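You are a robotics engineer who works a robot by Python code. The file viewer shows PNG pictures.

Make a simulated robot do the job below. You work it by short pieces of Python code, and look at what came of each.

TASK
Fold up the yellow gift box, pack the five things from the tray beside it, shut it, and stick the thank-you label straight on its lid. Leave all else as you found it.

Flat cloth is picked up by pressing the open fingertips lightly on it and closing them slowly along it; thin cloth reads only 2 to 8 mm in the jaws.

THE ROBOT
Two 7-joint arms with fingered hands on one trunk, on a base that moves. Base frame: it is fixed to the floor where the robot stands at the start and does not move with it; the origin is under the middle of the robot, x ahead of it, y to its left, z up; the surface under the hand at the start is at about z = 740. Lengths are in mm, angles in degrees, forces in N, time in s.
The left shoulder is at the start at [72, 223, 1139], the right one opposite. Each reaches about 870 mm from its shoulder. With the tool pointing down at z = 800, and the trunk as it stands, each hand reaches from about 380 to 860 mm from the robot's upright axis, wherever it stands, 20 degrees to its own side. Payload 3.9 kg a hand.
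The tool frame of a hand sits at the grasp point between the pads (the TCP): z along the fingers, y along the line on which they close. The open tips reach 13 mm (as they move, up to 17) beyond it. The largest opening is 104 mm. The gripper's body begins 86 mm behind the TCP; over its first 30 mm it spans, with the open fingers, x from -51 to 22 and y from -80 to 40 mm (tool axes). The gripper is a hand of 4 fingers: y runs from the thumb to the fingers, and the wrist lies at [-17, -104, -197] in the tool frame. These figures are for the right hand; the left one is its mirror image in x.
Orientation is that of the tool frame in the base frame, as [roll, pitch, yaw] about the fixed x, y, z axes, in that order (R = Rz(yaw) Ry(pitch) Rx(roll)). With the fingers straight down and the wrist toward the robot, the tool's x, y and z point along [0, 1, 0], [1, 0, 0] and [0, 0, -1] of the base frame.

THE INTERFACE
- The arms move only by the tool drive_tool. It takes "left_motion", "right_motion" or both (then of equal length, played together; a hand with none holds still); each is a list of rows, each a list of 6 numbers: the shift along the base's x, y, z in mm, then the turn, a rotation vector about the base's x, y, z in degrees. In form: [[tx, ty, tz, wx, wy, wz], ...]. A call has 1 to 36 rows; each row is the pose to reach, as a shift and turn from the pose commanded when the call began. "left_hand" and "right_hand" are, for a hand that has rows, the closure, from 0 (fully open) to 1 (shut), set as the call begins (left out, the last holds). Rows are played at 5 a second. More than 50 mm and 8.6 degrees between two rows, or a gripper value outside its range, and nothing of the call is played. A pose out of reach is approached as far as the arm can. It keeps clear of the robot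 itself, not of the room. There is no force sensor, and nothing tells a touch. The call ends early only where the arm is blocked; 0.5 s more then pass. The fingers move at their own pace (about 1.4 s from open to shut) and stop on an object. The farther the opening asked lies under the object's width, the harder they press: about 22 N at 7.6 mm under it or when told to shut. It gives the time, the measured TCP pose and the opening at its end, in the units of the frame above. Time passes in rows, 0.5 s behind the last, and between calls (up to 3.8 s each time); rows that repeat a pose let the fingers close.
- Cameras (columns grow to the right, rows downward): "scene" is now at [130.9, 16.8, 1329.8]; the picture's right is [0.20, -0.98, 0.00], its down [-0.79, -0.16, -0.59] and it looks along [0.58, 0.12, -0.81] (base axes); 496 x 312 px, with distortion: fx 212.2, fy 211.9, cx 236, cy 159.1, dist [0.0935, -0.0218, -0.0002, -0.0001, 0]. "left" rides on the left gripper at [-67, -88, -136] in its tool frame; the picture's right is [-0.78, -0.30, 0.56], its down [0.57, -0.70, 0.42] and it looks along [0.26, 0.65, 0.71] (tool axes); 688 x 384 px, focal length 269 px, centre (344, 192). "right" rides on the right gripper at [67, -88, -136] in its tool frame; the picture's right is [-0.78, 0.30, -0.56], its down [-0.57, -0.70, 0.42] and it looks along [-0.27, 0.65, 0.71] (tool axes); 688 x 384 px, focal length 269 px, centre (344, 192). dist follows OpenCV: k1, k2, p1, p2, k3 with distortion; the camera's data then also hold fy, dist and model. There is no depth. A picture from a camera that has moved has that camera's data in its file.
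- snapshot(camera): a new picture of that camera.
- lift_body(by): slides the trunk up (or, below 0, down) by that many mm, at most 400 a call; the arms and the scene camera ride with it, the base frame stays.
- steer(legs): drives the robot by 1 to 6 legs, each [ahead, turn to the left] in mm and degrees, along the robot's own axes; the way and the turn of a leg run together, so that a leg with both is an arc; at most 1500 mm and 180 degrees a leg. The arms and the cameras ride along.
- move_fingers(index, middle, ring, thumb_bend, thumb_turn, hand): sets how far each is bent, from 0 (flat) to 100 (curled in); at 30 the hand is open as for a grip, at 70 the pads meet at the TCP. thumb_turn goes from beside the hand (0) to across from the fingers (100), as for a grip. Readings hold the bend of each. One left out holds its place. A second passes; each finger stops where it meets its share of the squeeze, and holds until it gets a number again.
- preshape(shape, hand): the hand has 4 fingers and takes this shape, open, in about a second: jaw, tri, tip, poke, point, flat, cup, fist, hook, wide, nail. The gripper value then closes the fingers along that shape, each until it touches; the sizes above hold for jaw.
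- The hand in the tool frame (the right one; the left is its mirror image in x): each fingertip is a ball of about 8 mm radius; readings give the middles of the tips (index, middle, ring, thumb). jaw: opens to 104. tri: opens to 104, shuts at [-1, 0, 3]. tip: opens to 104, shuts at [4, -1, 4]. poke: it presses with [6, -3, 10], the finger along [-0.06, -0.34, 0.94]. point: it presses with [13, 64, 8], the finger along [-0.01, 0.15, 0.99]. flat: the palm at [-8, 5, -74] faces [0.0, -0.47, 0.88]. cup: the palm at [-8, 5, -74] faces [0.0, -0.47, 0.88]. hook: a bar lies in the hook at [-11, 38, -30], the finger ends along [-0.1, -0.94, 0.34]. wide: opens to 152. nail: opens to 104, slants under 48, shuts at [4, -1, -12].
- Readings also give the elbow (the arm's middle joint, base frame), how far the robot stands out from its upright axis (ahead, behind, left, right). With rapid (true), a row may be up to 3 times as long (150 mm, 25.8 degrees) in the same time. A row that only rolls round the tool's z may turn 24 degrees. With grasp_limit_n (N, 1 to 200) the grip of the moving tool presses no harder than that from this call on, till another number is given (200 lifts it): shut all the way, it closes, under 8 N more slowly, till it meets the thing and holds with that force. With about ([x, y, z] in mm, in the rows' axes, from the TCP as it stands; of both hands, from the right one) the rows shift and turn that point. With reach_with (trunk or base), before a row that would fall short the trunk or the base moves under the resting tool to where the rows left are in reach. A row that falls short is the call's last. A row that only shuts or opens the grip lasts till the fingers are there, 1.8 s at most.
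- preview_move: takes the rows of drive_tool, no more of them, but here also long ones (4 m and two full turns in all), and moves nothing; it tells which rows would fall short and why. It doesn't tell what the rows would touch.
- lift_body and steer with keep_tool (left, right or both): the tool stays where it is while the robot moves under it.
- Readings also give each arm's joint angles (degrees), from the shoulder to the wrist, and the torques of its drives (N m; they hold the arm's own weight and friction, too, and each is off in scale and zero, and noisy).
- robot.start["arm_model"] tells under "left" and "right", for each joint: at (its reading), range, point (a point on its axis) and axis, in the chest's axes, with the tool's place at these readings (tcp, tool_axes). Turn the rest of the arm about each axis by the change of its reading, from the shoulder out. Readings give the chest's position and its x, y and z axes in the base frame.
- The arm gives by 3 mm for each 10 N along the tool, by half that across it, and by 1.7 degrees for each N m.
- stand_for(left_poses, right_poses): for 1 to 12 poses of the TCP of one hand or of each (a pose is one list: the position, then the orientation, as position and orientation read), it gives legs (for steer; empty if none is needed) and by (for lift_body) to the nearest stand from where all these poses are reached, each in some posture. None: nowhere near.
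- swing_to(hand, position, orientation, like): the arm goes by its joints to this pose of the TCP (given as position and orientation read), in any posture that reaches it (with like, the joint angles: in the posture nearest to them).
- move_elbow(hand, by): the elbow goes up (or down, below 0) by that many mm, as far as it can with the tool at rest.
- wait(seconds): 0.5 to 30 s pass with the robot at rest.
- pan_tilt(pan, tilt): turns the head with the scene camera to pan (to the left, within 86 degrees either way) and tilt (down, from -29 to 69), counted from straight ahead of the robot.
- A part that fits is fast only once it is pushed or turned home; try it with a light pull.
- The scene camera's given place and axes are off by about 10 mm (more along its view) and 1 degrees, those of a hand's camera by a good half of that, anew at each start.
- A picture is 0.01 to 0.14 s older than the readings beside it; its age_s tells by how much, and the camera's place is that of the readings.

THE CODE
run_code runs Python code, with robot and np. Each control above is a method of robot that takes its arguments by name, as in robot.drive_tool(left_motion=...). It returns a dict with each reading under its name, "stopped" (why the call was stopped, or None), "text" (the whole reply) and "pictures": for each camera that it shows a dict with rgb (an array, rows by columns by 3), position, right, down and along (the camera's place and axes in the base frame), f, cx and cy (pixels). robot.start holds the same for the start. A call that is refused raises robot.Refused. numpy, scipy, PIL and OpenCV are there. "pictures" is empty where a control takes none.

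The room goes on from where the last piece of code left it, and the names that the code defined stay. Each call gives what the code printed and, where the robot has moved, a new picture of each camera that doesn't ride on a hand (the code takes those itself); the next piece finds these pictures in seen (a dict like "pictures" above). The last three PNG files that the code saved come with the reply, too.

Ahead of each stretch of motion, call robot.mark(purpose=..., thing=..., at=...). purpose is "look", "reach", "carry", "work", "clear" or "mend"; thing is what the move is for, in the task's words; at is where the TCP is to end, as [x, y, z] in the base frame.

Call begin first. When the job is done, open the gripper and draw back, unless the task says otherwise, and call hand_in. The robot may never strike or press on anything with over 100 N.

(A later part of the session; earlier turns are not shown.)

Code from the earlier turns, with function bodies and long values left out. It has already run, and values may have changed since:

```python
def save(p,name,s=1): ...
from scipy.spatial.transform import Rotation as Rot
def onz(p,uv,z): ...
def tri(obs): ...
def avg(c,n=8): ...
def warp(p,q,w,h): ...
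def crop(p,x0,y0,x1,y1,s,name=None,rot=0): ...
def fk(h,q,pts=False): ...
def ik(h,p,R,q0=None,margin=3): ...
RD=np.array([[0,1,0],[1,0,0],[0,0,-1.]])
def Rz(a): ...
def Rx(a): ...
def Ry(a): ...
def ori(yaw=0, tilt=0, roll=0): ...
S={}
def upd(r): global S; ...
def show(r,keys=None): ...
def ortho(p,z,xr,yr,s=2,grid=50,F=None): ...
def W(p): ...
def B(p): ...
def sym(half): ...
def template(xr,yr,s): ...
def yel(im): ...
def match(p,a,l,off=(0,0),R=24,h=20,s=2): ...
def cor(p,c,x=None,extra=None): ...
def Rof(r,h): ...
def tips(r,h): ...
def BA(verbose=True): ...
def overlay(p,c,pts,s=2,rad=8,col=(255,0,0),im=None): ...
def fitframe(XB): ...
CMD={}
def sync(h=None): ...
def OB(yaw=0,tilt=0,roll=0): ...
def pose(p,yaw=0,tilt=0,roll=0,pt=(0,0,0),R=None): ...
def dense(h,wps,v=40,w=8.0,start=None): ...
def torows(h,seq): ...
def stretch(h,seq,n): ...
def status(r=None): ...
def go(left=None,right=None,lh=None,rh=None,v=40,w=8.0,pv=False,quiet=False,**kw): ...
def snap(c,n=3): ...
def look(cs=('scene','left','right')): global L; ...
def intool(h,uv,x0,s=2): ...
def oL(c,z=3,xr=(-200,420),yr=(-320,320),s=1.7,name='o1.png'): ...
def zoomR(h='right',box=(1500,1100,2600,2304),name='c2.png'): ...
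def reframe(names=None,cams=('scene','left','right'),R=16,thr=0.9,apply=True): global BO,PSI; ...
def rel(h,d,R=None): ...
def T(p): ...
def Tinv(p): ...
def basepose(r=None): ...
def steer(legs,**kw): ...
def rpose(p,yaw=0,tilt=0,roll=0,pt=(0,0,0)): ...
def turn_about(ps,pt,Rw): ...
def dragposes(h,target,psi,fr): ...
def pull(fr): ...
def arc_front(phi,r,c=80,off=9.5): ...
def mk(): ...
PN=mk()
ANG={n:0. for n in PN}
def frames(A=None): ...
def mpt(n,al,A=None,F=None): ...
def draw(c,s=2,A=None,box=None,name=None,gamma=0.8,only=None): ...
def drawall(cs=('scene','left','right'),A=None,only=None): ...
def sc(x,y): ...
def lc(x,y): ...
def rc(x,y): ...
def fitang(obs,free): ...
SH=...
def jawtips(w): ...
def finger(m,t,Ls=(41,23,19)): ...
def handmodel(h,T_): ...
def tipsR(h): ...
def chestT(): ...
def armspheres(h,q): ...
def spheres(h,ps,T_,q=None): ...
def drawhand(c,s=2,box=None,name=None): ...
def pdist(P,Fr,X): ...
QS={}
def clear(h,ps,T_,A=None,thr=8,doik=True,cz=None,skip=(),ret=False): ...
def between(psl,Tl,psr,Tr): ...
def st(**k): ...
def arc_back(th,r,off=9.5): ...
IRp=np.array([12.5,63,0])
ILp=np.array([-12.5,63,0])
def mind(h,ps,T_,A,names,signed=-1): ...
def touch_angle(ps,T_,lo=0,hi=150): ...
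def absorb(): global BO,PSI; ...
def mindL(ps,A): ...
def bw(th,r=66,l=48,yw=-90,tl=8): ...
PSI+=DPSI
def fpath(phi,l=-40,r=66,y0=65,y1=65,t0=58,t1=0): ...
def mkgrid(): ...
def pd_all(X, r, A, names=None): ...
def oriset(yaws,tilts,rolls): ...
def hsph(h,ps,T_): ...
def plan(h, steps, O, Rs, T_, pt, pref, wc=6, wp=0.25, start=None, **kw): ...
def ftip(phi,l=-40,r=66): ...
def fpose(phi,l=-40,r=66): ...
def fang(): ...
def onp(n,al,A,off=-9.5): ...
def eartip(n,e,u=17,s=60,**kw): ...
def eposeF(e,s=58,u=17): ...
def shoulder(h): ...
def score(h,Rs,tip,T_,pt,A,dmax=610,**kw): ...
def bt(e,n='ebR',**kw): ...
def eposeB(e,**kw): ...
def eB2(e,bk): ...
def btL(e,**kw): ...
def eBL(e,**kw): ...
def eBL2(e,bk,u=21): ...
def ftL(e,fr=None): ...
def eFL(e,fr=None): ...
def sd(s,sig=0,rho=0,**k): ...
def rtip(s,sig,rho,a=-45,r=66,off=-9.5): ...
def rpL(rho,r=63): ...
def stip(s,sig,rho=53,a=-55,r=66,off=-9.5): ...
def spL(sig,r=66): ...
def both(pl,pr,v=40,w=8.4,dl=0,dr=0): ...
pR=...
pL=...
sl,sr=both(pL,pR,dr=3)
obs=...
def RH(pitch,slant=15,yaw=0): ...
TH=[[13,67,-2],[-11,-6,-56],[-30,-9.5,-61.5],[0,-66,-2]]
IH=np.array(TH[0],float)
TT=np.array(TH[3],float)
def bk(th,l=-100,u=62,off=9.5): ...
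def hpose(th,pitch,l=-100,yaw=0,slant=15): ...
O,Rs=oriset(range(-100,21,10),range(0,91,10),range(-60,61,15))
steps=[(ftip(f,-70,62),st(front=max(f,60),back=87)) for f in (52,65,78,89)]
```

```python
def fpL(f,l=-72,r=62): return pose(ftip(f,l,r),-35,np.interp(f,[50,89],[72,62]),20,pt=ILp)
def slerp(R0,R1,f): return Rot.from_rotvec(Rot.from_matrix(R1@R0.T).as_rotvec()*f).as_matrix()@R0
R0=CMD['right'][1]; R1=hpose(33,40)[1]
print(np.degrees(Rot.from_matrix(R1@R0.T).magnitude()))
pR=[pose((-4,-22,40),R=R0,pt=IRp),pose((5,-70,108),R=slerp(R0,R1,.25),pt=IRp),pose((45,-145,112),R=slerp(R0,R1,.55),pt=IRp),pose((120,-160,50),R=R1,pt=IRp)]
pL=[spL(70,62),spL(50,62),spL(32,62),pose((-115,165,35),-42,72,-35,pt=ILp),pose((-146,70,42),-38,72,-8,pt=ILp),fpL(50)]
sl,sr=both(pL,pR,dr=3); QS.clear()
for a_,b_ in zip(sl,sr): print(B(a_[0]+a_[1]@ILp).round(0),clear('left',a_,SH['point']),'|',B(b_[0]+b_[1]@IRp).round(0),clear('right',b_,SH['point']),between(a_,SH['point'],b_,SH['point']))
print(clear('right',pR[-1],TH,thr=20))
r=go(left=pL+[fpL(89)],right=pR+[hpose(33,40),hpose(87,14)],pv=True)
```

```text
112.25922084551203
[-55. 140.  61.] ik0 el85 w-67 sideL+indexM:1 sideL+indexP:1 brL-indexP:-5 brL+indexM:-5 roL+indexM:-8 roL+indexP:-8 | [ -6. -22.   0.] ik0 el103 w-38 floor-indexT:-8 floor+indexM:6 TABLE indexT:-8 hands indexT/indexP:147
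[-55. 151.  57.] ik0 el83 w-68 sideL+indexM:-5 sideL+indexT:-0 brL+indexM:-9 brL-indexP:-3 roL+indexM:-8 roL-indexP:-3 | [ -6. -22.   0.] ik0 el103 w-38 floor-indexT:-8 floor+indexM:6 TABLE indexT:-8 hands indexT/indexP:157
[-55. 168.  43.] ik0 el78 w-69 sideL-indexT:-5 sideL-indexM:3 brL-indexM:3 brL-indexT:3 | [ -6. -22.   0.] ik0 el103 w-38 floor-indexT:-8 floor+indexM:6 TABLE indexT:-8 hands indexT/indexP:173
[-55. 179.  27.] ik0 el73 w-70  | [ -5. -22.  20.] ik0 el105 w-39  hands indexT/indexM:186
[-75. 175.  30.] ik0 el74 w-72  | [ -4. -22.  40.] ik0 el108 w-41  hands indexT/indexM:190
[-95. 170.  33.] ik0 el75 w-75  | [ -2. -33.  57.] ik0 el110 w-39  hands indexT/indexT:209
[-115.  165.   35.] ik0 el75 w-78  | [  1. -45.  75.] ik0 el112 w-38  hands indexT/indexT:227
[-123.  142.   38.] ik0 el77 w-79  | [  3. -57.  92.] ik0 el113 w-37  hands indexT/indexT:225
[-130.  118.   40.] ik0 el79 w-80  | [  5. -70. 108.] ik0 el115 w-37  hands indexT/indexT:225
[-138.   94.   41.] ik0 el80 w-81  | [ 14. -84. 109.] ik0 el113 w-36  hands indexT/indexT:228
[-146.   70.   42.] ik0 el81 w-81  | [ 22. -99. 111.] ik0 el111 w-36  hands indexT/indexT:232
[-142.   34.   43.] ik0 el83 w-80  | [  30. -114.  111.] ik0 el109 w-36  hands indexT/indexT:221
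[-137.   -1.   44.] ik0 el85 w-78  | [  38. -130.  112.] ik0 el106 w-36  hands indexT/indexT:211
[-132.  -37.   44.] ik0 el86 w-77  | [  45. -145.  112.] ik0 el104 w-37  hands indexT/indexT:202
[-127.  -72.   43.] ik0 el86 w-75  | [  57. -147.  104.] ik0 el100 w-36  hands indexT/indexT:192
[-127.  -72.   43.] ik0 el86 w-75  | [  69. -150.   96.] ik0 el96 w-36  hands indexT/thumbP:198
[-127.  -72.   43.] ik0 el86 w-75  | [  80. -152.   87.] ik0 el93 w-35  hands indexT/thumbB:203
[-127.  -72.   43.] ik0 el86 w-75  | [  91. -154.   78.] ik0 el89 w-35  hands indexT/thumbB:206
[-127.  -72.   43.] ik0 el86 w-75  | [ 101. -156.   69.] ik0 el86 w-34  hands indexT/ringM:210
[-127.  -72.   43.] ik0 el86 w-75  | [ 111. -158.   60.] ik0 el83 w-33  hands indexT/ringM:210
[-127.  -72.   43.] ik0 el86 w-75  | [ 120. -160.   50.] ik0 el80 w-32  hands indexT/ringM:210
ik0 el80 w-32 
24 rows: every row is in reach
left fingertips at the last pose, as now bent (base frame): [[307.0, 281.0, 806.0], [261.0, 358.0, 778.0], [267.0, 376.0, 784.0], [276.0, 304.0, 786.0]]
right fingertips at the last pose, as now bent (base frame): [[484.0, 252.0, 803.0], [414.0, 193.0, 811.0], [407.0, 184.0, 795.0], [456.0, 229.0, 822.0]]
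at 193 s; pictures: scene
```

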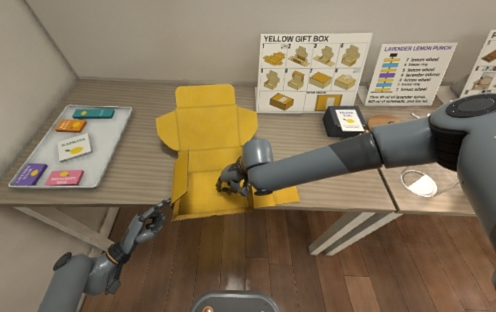

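```python
robot.mark(purpose='reach',thing='yellow gift box front and back walls',at=list(map(float,hpose(33,40)[0])))
go(left=sl,right=sr,v=50,w=8.55,quiet=True)
upd(robot.move_fingers(hand='right',index=26,thumb_bend=26,thumb_turn=100))
status(); print(tipsR('right'))
look([]); drawall(['scene','left','right'])
```

```text
left B=[-122.8  -33.3   -7.9] err=[1.3 1.1 1.2] rot=[-0.2 -0.1  0.2] w=96.4 point bend=[30.0, 100.0, 100.0, 100.0, 86.0]
   q=[-31.6, -1.5, -7.0, 83.4, 139.0, -64.1, -169.7] tq=[-0.44, -0.59, -0.6, 6.8, 1.29, -0.96, -0.06]
   tipsB=[[-125.3, -71.2, 44.1], [-164.7, 4.0, 5.9], [-158.5, 22.3, 11.1], [-153.6, -49.0, 20.9]]
 right B=[  62.5 -162.5   82. ] err=[-1.4  0.8  0.8] rot=[-0.  -0.1  0.1] w=97.0 fingers bend=[27.0, 100.0, 100.0, 37.0, 97.0]
   q=[50.2, 53.2, -75.0, 80.9, 141.7, -31.3, 32.2] tq=[16.69, 5.13, 6.96, 1.04, 0.2, 0.22, -0.23]
   tipsB=[[120.1, -159.1, 50.3], [60.3, -219.5, 88.7], [46.4, -229.4, 78.0], [26.7, -157.9, 112.7]]
[[ 13.   64.5  -0.1]
 [-11.2  -6.1 -56. ]
 [-30.3  -9.9 -61.1]
 [  1.7 -47.2   4.3]]
at 200 s; pictures: scene, scene.png, left.png, right.png
```

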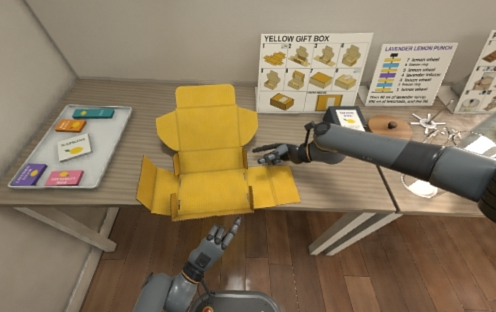

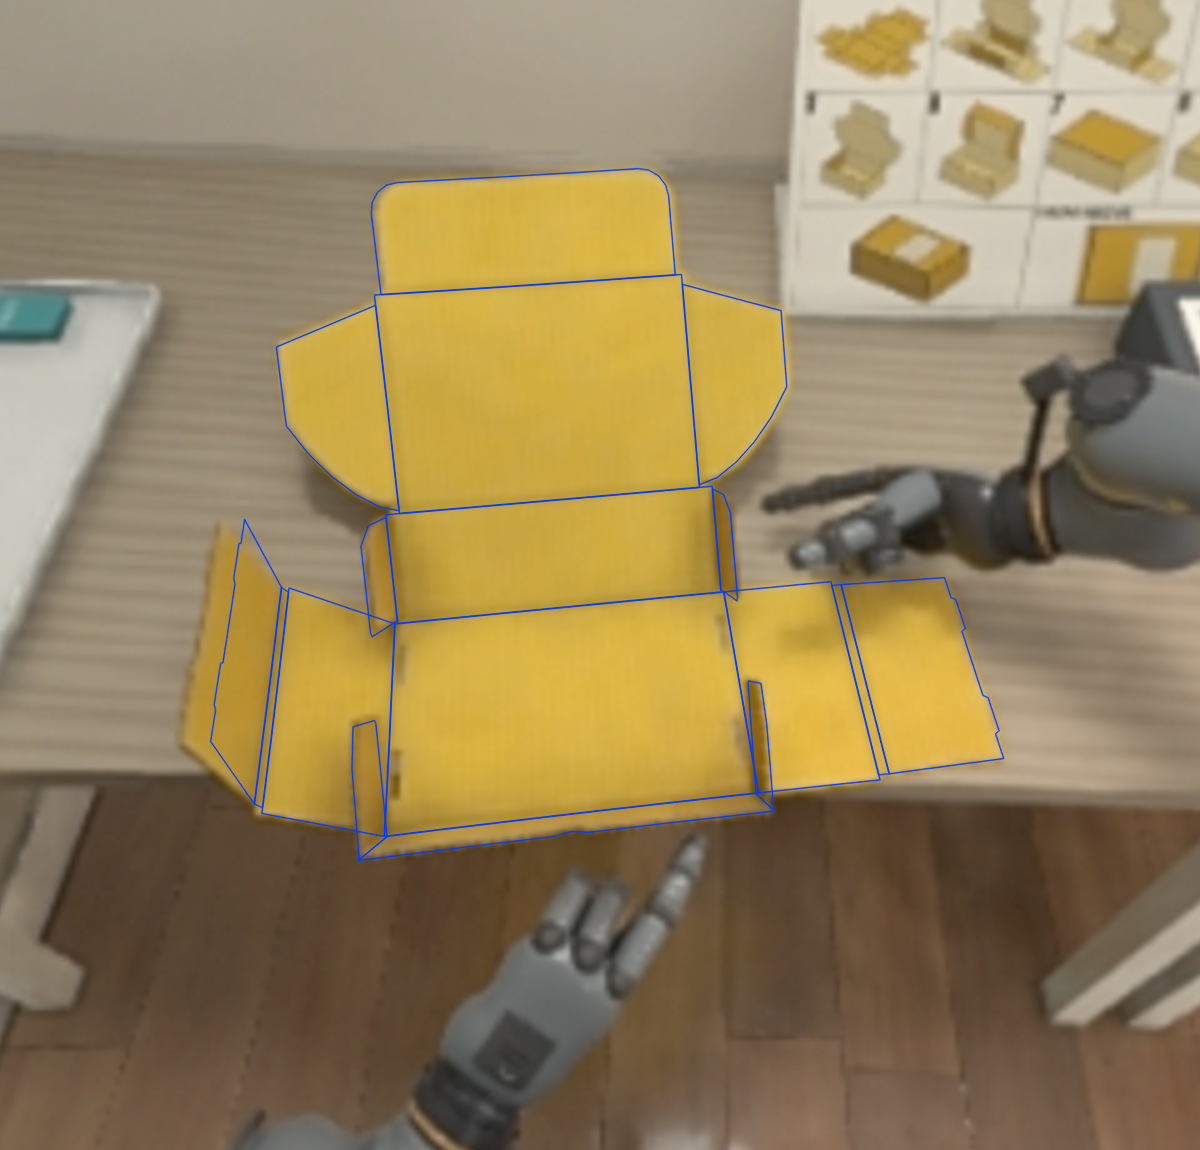

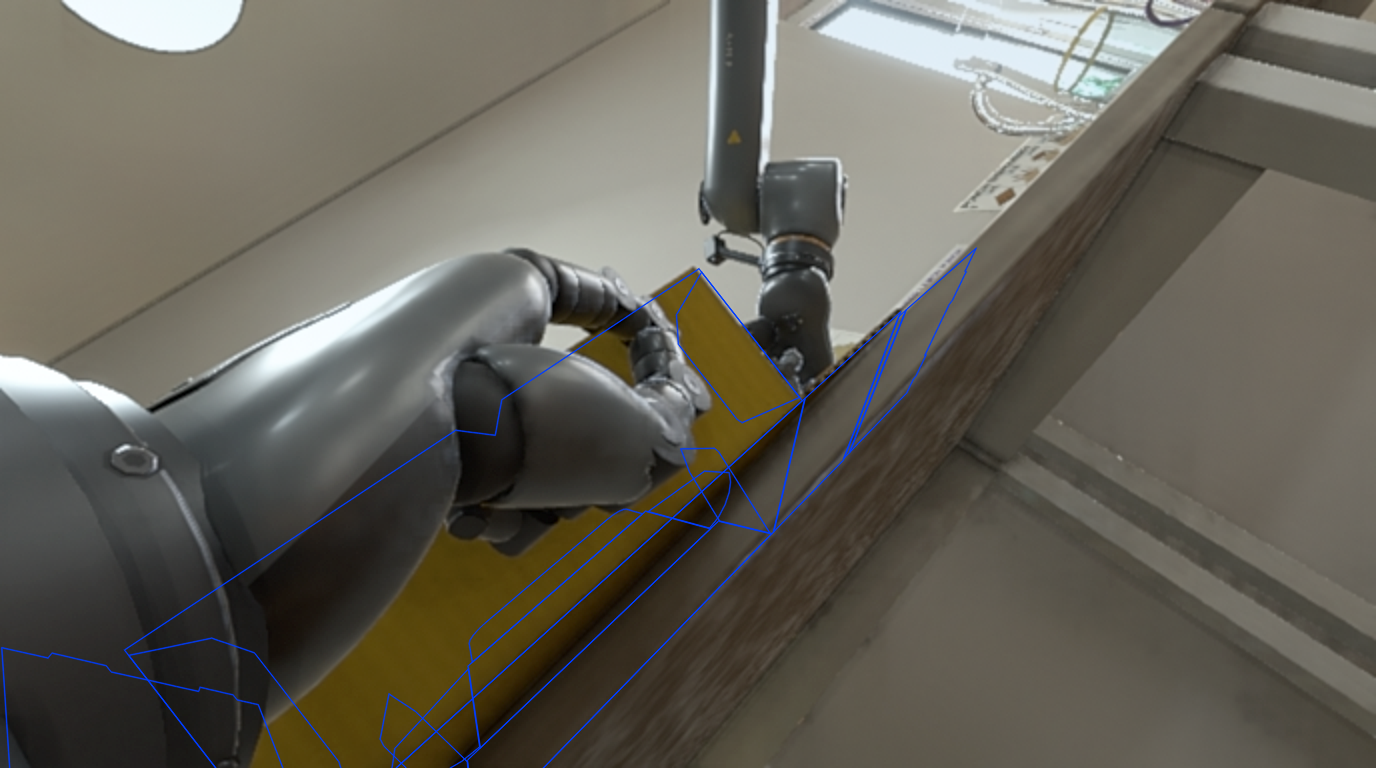

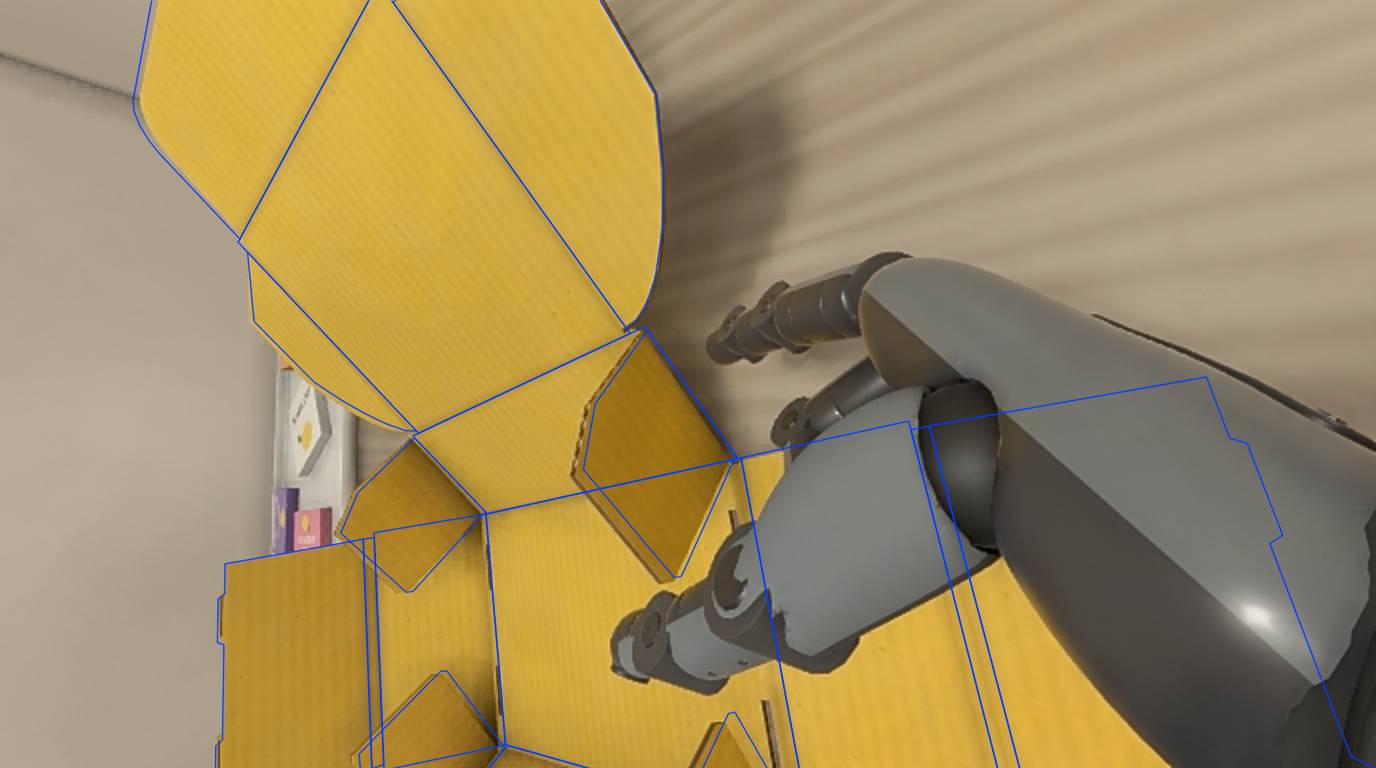

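```python
obs=[(sc(1003,759),'roR',(-73,-286)),(sc(276,346),'dustL',(281,179)),(sc(782,310),'dustR',(281,-179)),(sc(181,745),'roL',(-73,286)),(sc(220,520),'roL',(73,286)),(sc(258,815),'sideL',(-79,201)),(rc(655,92),'dustR',(226,-179)),(rc(627,328),'lid',(158,-108.5)),(rc(737,459),'floor',(79,-119)),(rc(485,514),'floor',(79,119)),(rc(573,474),'ebR',(141,-191)),(lc(696,267),'front',(-158,-118)),(lc(803,398),'floor',(-79,-119))]
fitang(obs,['front','back','sideL','roL','ebR','da','dl','dpsi']); absorb()
robot.mark(purpose='reach',thing='yellow gift box back wall',at=list(map(float,hpose(33,40)[0])))
go(right=[hpose(33,40,-140),hpose(33,40)],v=25)
print(tipsR('right'))
look([]); drawall(['right'])
```

```text
{'front': 59.7, 'back': 40.3, 'sideL': 43.4, 'roL': 15.1, 'ebR': 92.6, 'da': 0.6, 'dl': 0.1, 'dpsi': -0.1} res px [-0.  -0.2 -0.  -0.1 -0.2 -0.1  0.1  0.1 -0.   0.5  0.2 -0.3 -0.1  1.2
  1.1  2.3  1.  -1.   0.5 -0.8 -0.2 -0.9  1.3  1.  -0.1  0.9]
box T [340.1 409.4 739. ] 7.9
t 201.1 rows 4 chest z 1218.2
 left B=[-125.6  -33.5   -9.8] err=[-0.9  1.2 -0.7] rot=[-0.2 -0.1  0.2] w=96.4 point bend=[30.0, 100.0, 100.0, 100.0, 86.0]
   q=[-31.7, -1.6, -7.0, 83.3, 139.0, -64.2, -169.7] tq=[-0.55, -0.56, -0.51, 6.63, 1.29, -0.98, -0.05]
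   tipsB=[[-128.0, -71.4, 42.2], [-167.5, 3.8, 4.0], [-161.3, 22.0, 9.2], [-156.3, -49.2, 19.0]]
 right B=[  74.9 -101.6   62.3] err=[-2.2 -0.2  1.9] rot=[ 0.1 -0.1  0.1] w=113.4 fingers bend=[27.0, 100.0, 100.0, 22.0, 97.0]
   q=[51.9, 44.0, -77.5, 76.6, 137.7, -26.4, 36.2] tq=[17.43, 4.19, 6.73, 1.85, 0.11, 0.31, -0.24]
   tipsB=[[131.4, -97.0, 30.5], [72.7, -158.6, 69.0], [58.8, -168.5, 58.3], [25.8, -101.4, 104.6]]
[[ 12.7  63.8   1.3]
 [-11.2  -6.1 -56. ]
 [-30.3  -9.9 -61.1]
 [  1.  -64.8   0.1]]
at 201 s; pictures: scene, right.png
```

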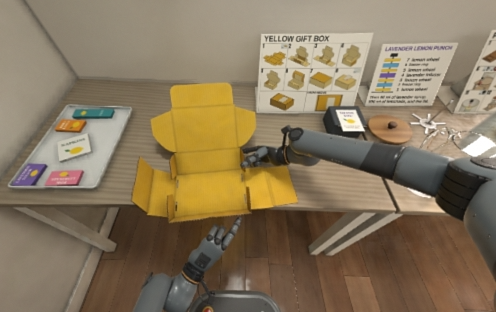

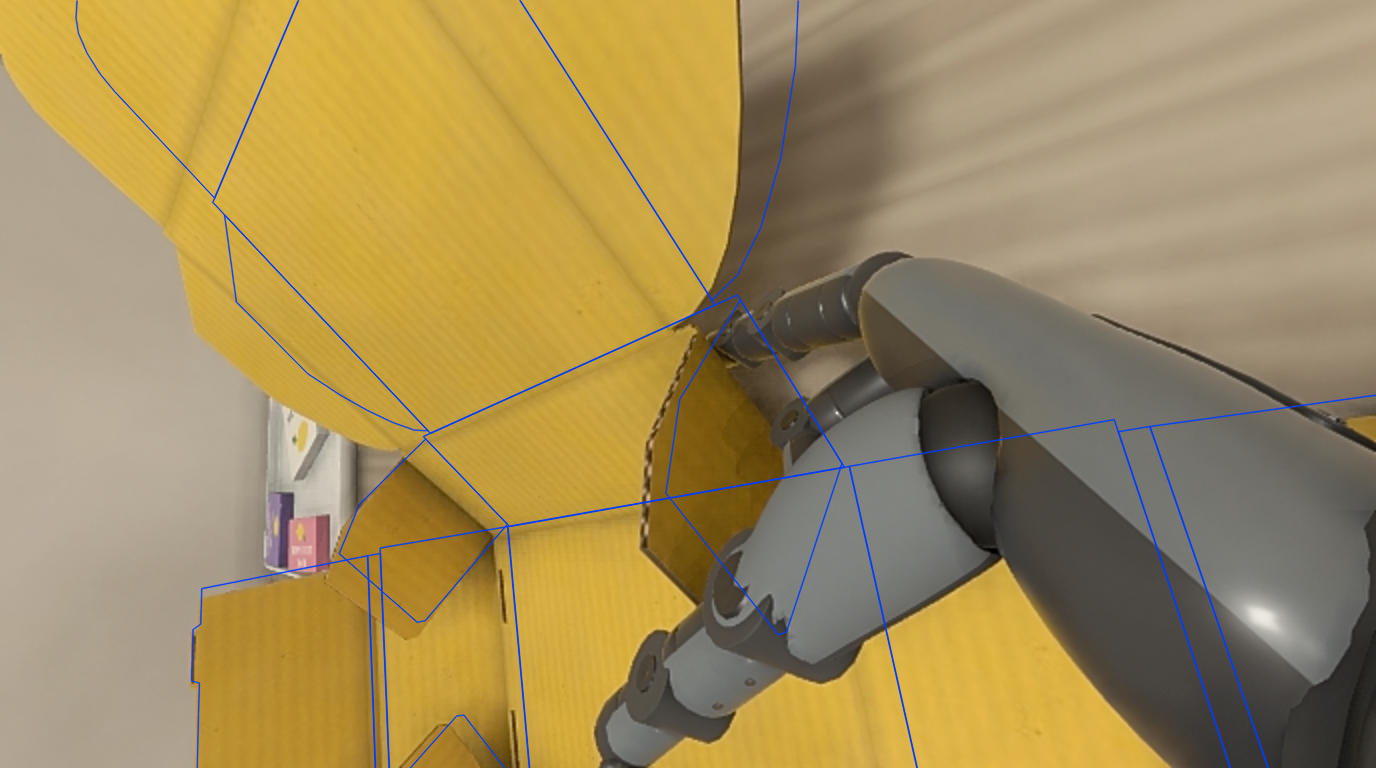

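```python
look([]); drawall(['scene','left']); crop(L['right'],280,100,480,300,5,'right.png')
```

```text
at 201 s; pictures: scene.png, left.png, right.png
```

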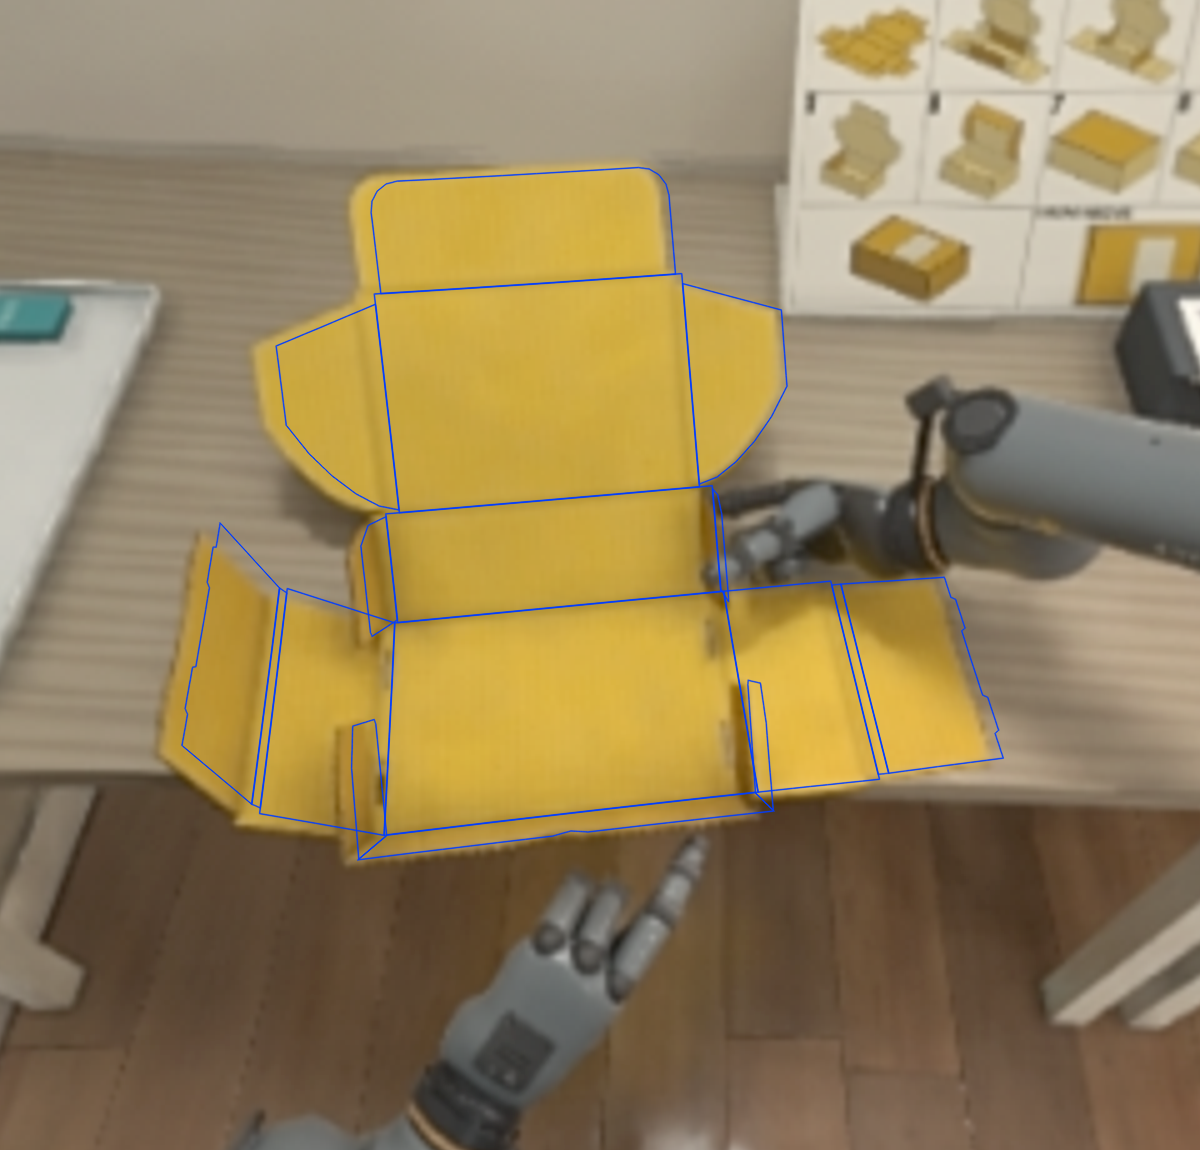

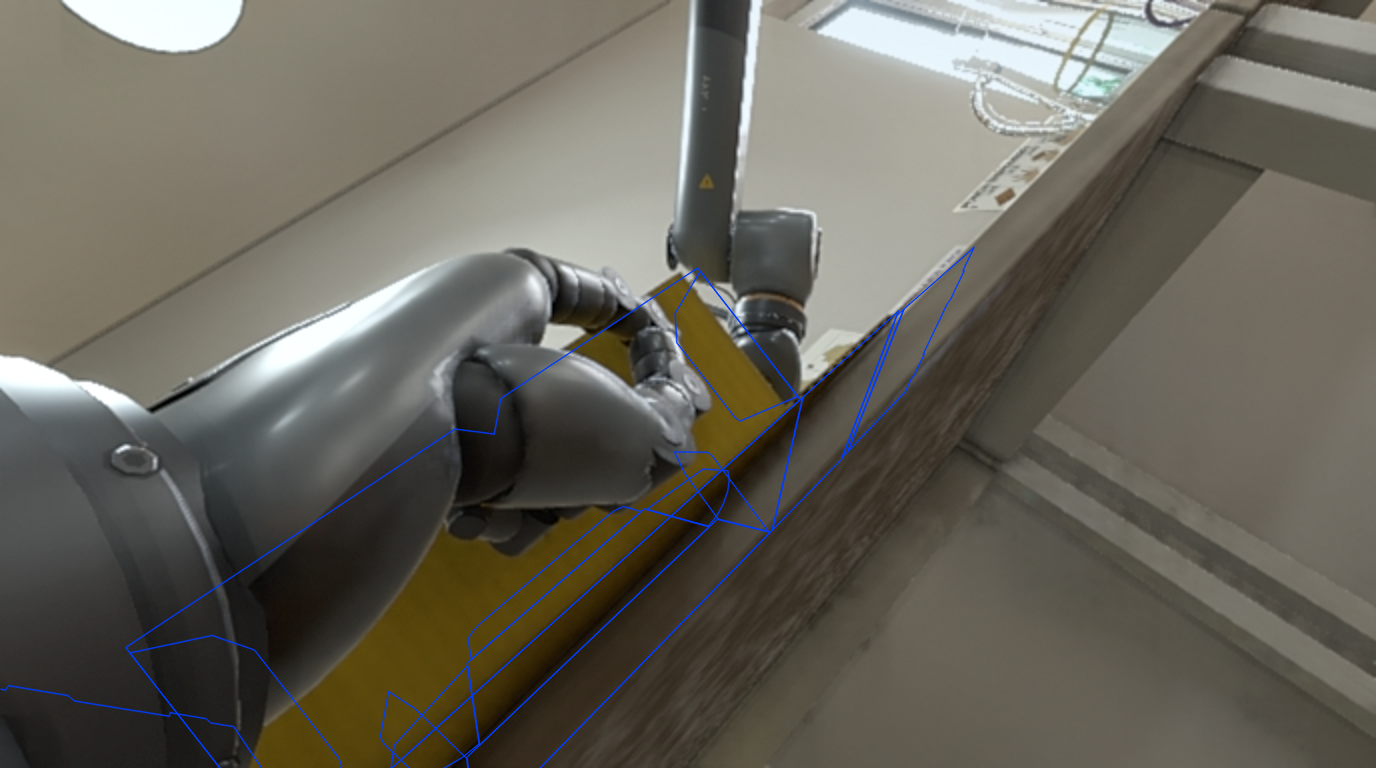

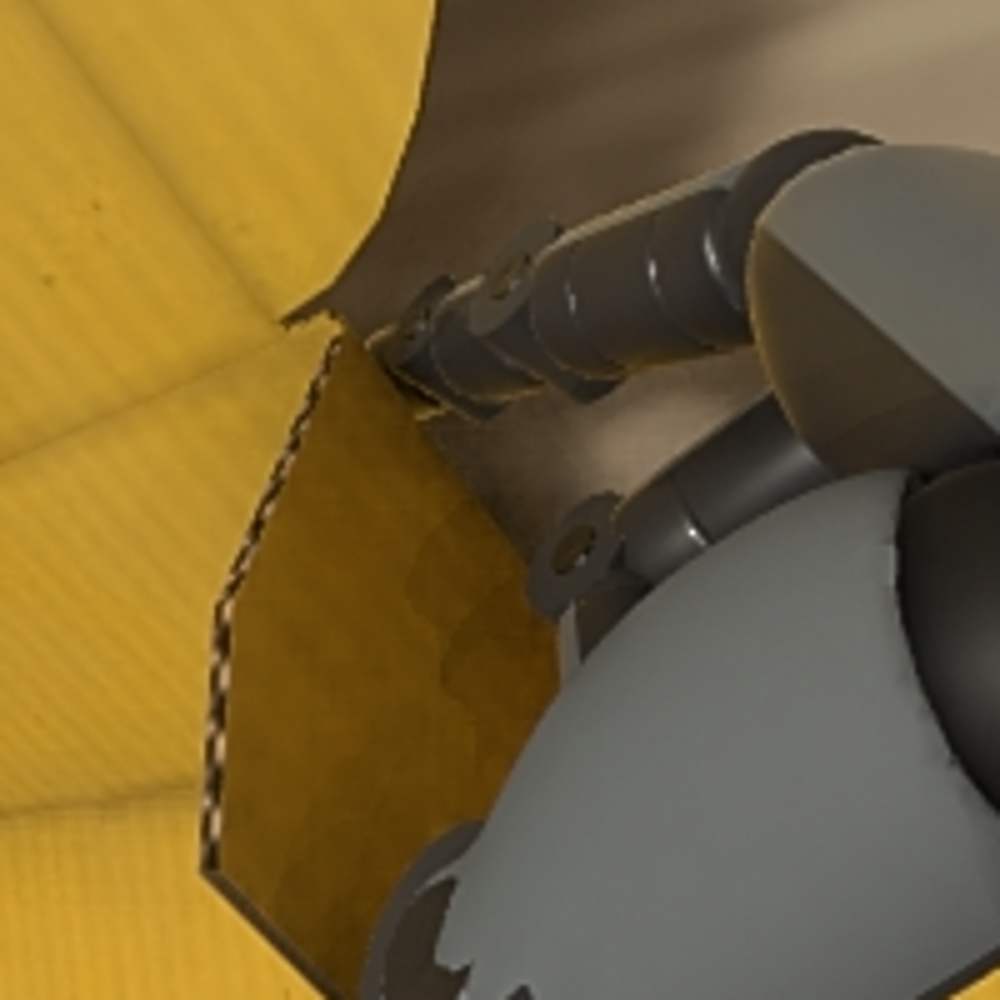

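```python
obs=[(sc(990,760),'roR',(-73,-286)),(sc(252,349),'dustL',(281,179)),(sc(158,754),'roL',(-73,286)),(sc(199,531),'roL',(73,286)),(sc(236,824),'sideL',(-79,201)),(sc(345,864),'front',(-158,118)),(rc(672,330),'lid',(158,-108.5)),(rc(494,529),'floor',(79,119)),(rc(643,548),'ebR',(141,-191)),(rc(163,222),'lid',(312,108.5)),(lc(682,273),'front',(-158,-118))]
fitang(obs,['front','back','ebR','da','dl','dpsi']); absorb(); status(); drawall(['scene','right'])
TH=tipsR('right').tolist(); IH=np.array(TH[0]); TT=np.array(TH[3])
print(clear('right',(np.array(S['right_position']),Rof(S,'right')),TH,thr=12))
```

```text
{'front': 55.3, 'back': 45.9, 'ebR': 91.4, 'da': -0.9, 'dl': 13.3, 'dpsi': -0.5} res px [-1.2  0.9 -0.4 -1.1 -0.9 -1.5 -0.2 -1.6 -0.4 -1.8 -2.7  1.9  4.6  1.6
  2.  -0.8 -0.2 -2.9 -0.6  4.2 -1.4  0.3]
box T [337.5 422.5 739. ] 7.4
 left B=[-124.3  -47.9   -9.8] err=[-0.9  1.2 -0.7] rot=[-0.2 -0.1  0.2] w=96.4 point bend=[30.0, 100.0, 100.0, 100.0, 86.0]
   q=[-31.7, -1.6, -7.0, 83.3, 139.0, -64.2, -169.7] tq=[-0.55, -0.56, -0.51, 6.63, 1.29, -0.98, -0.05]
   tipsB=[[-126.4, -85.9, 42.2], [-166.6, -11.0, 4.0], [-160.5, 7.3, 9.2], [-154.9, -63.9, 19.0]]
 right B=[  76.8 -114.3   62.3] err=[-2.2 -0.2  1.9] rot=[ 0.1 -0.1  0.1] w=113.4 fingers bend=[27.0, 100.0, 100.0, 22.0, 97.0]
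   q=[51.9, 44.0, -77.5, 76.6, 137.7, -26.4, 36.2] tq=[17.43, 4.19, 6.73, 1.85, 0.11, 0.31, -0.24]
   tipsB=[[133.3, -109.1, 30.5], [75.1, -171.3, 69.0], [61.3, -181.3, 58.3], [27.7, -114.5, 104.6]]
ik0 el77 w-26 back-indexT:9 back-indexM:10 ebR+indexT:9 ebR-indexM:10
at 201 s; pictures: scene.png, right.png
```

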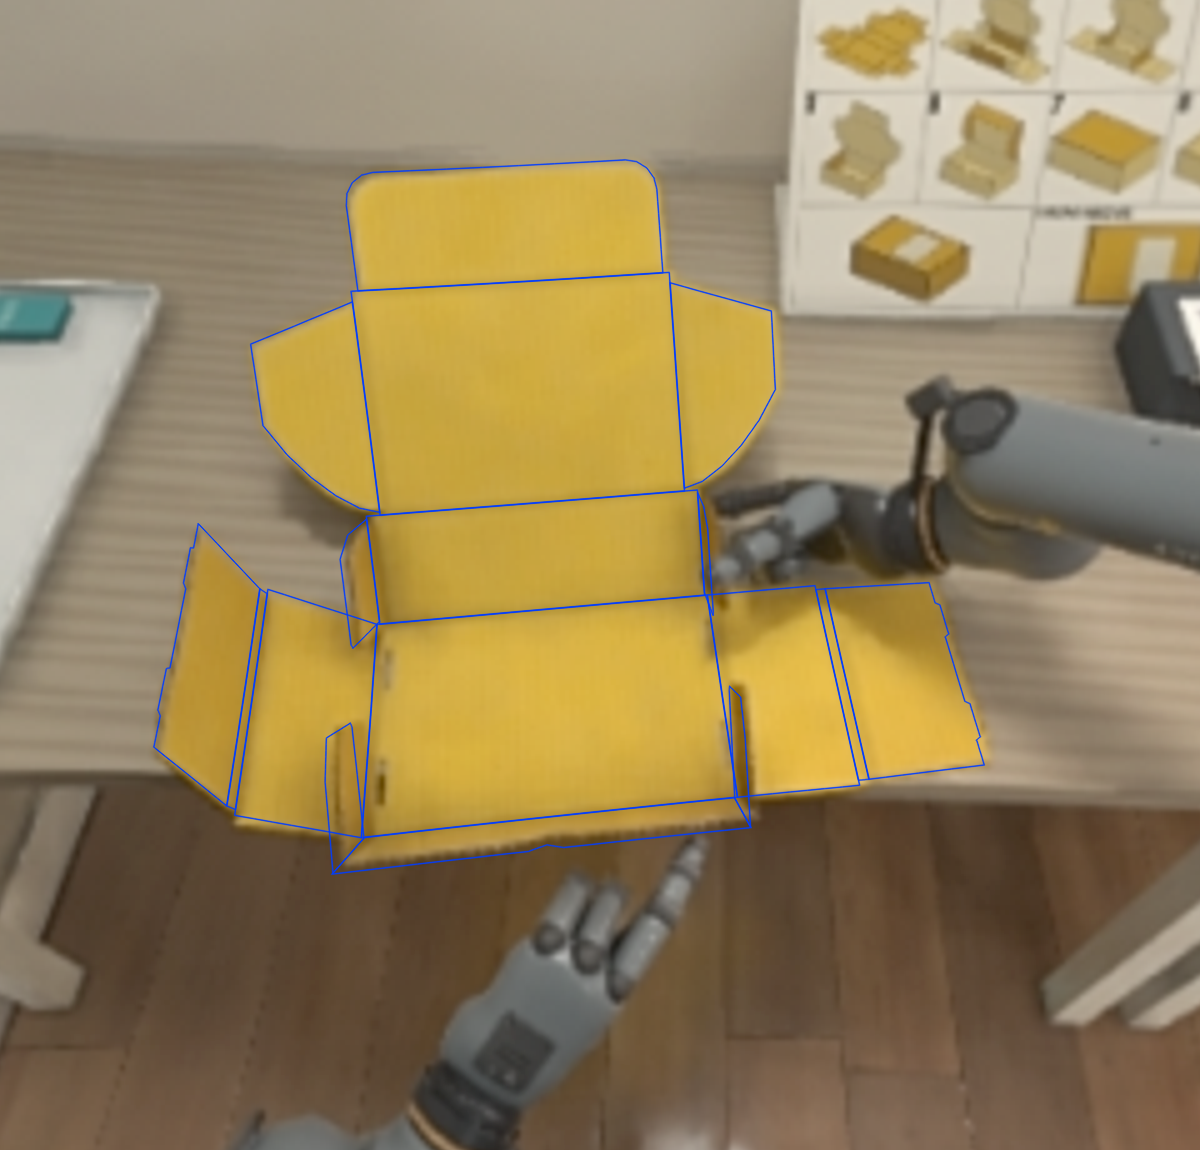

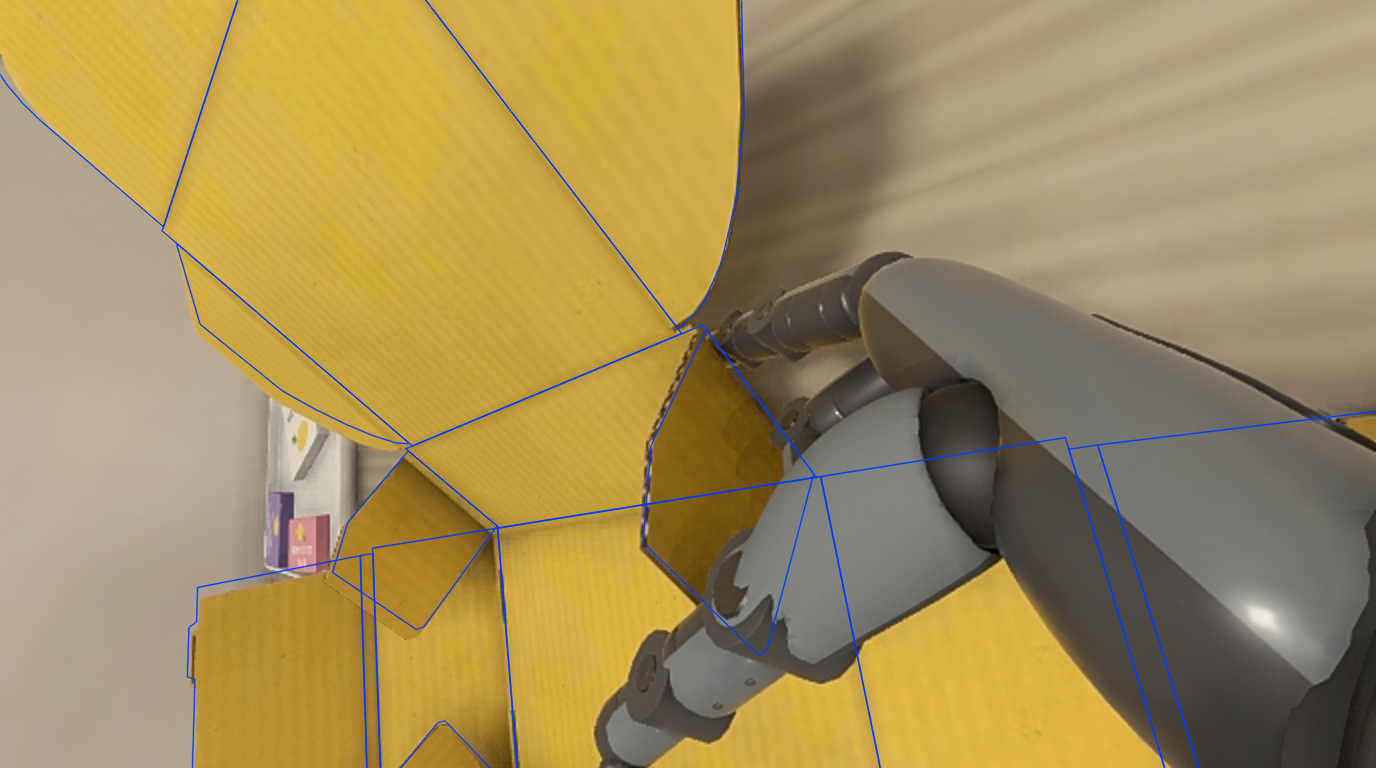

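```python
def frames(A=None):
    A=A or ANG; F={}
    for n,P in PN.items():
        ax=np.cross(P['hd'],[0,0,1.]); R=Rot.from_rotvec(ax*np.radians(A[n])).as_matrix(); t=P['hp']-R@P['hp']
        if P['par'] is None: R0=Rz(A['dpsi'])@Rx(A.get('droll',0)); t0=np.array([A['da'],A['dl'],1.5+A.get('dz',0)])
        else: R0,t0=F[P['par']]
        F[n]=(R0@R,R0@t+t0)
    return F
ANG.update(droll=0.,dz=0.)
obs+= [(rc(327,580),'ebL',(141,191)),(rc(408,639),'ebL',(82,190)),(sc(775,309),'dustR',(281,-179)),(sc(866,786),'sideR',(-79,-201))]
fitang(obs,['front','back','ebR','ebL','sideL','floor','da','dl','dpsi','droll','dz']); drawall(['scene','right'])
```

```text
{'front': 63.3, 'back': 41.4, 'ebR': 86.7, 'ebL': 88.6, 'sideL': 44.1, 'floor': -2.9, 'da': -3.0, 'dl': -4.0, 'dpsi': 0.1, 'droll': -0.7, 'dz': 6.7} res px [ 0.4  1.1  0.2 -1.3  0.5  2.4  0.1  0.1  1.2  0.3 -1.4  0.6  1.9  0.7
  0.1  2.  -0.2 -1.2 -1.3  1.8 -1.4 -0.6 -2.  -2.5  1.8 -1.5 -0.2 -1.
  0.1  0.2]
at 201 s; pictures: scene.png, right.png
```

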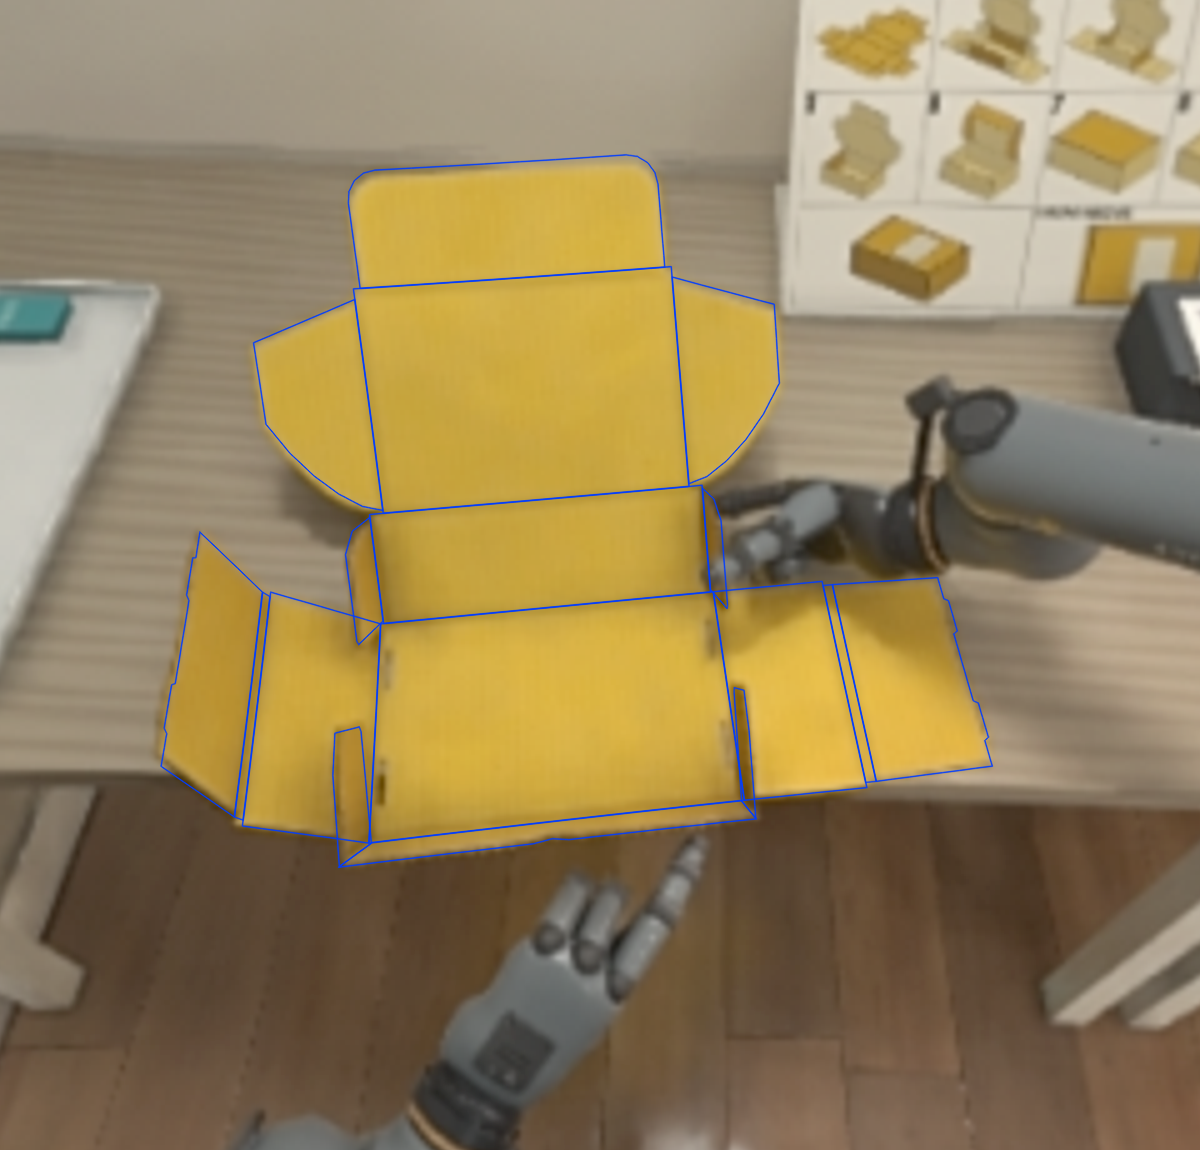

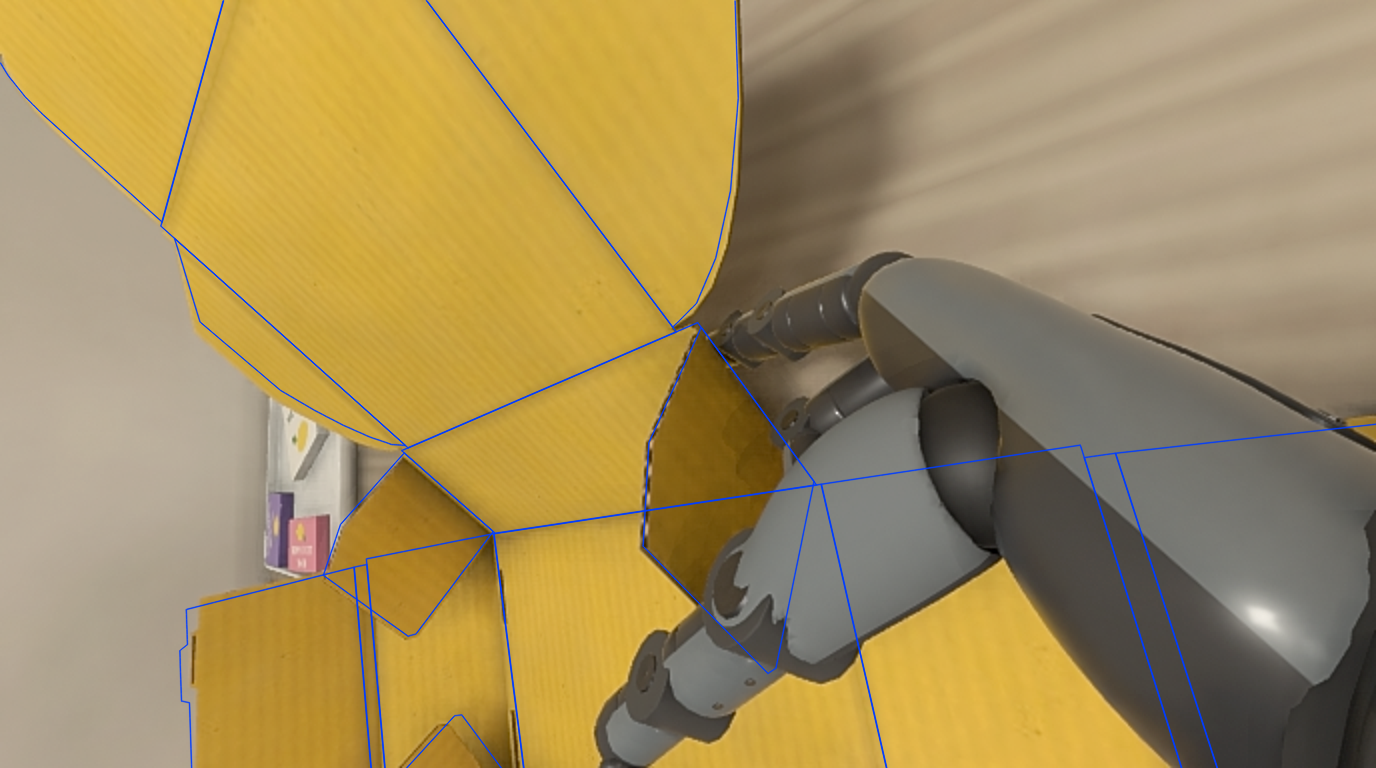

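```python
ANG.update(droll=0.,dz=0.,floor=0.,front=60.,back=44.); look([])
crop(L['scene'],120,75,320,235,6,'scene.png'); save(L['right'],'right.png',2); crop(L['left'],300,100,540,300,5,'left.png')
print(L['right']['position'],S['right_position'])
```

```text
[469.7 134.3 935.8] [472.9, 248.1, 801.3]
at 201 s; pictures: scene.png, right.png, left.png
```

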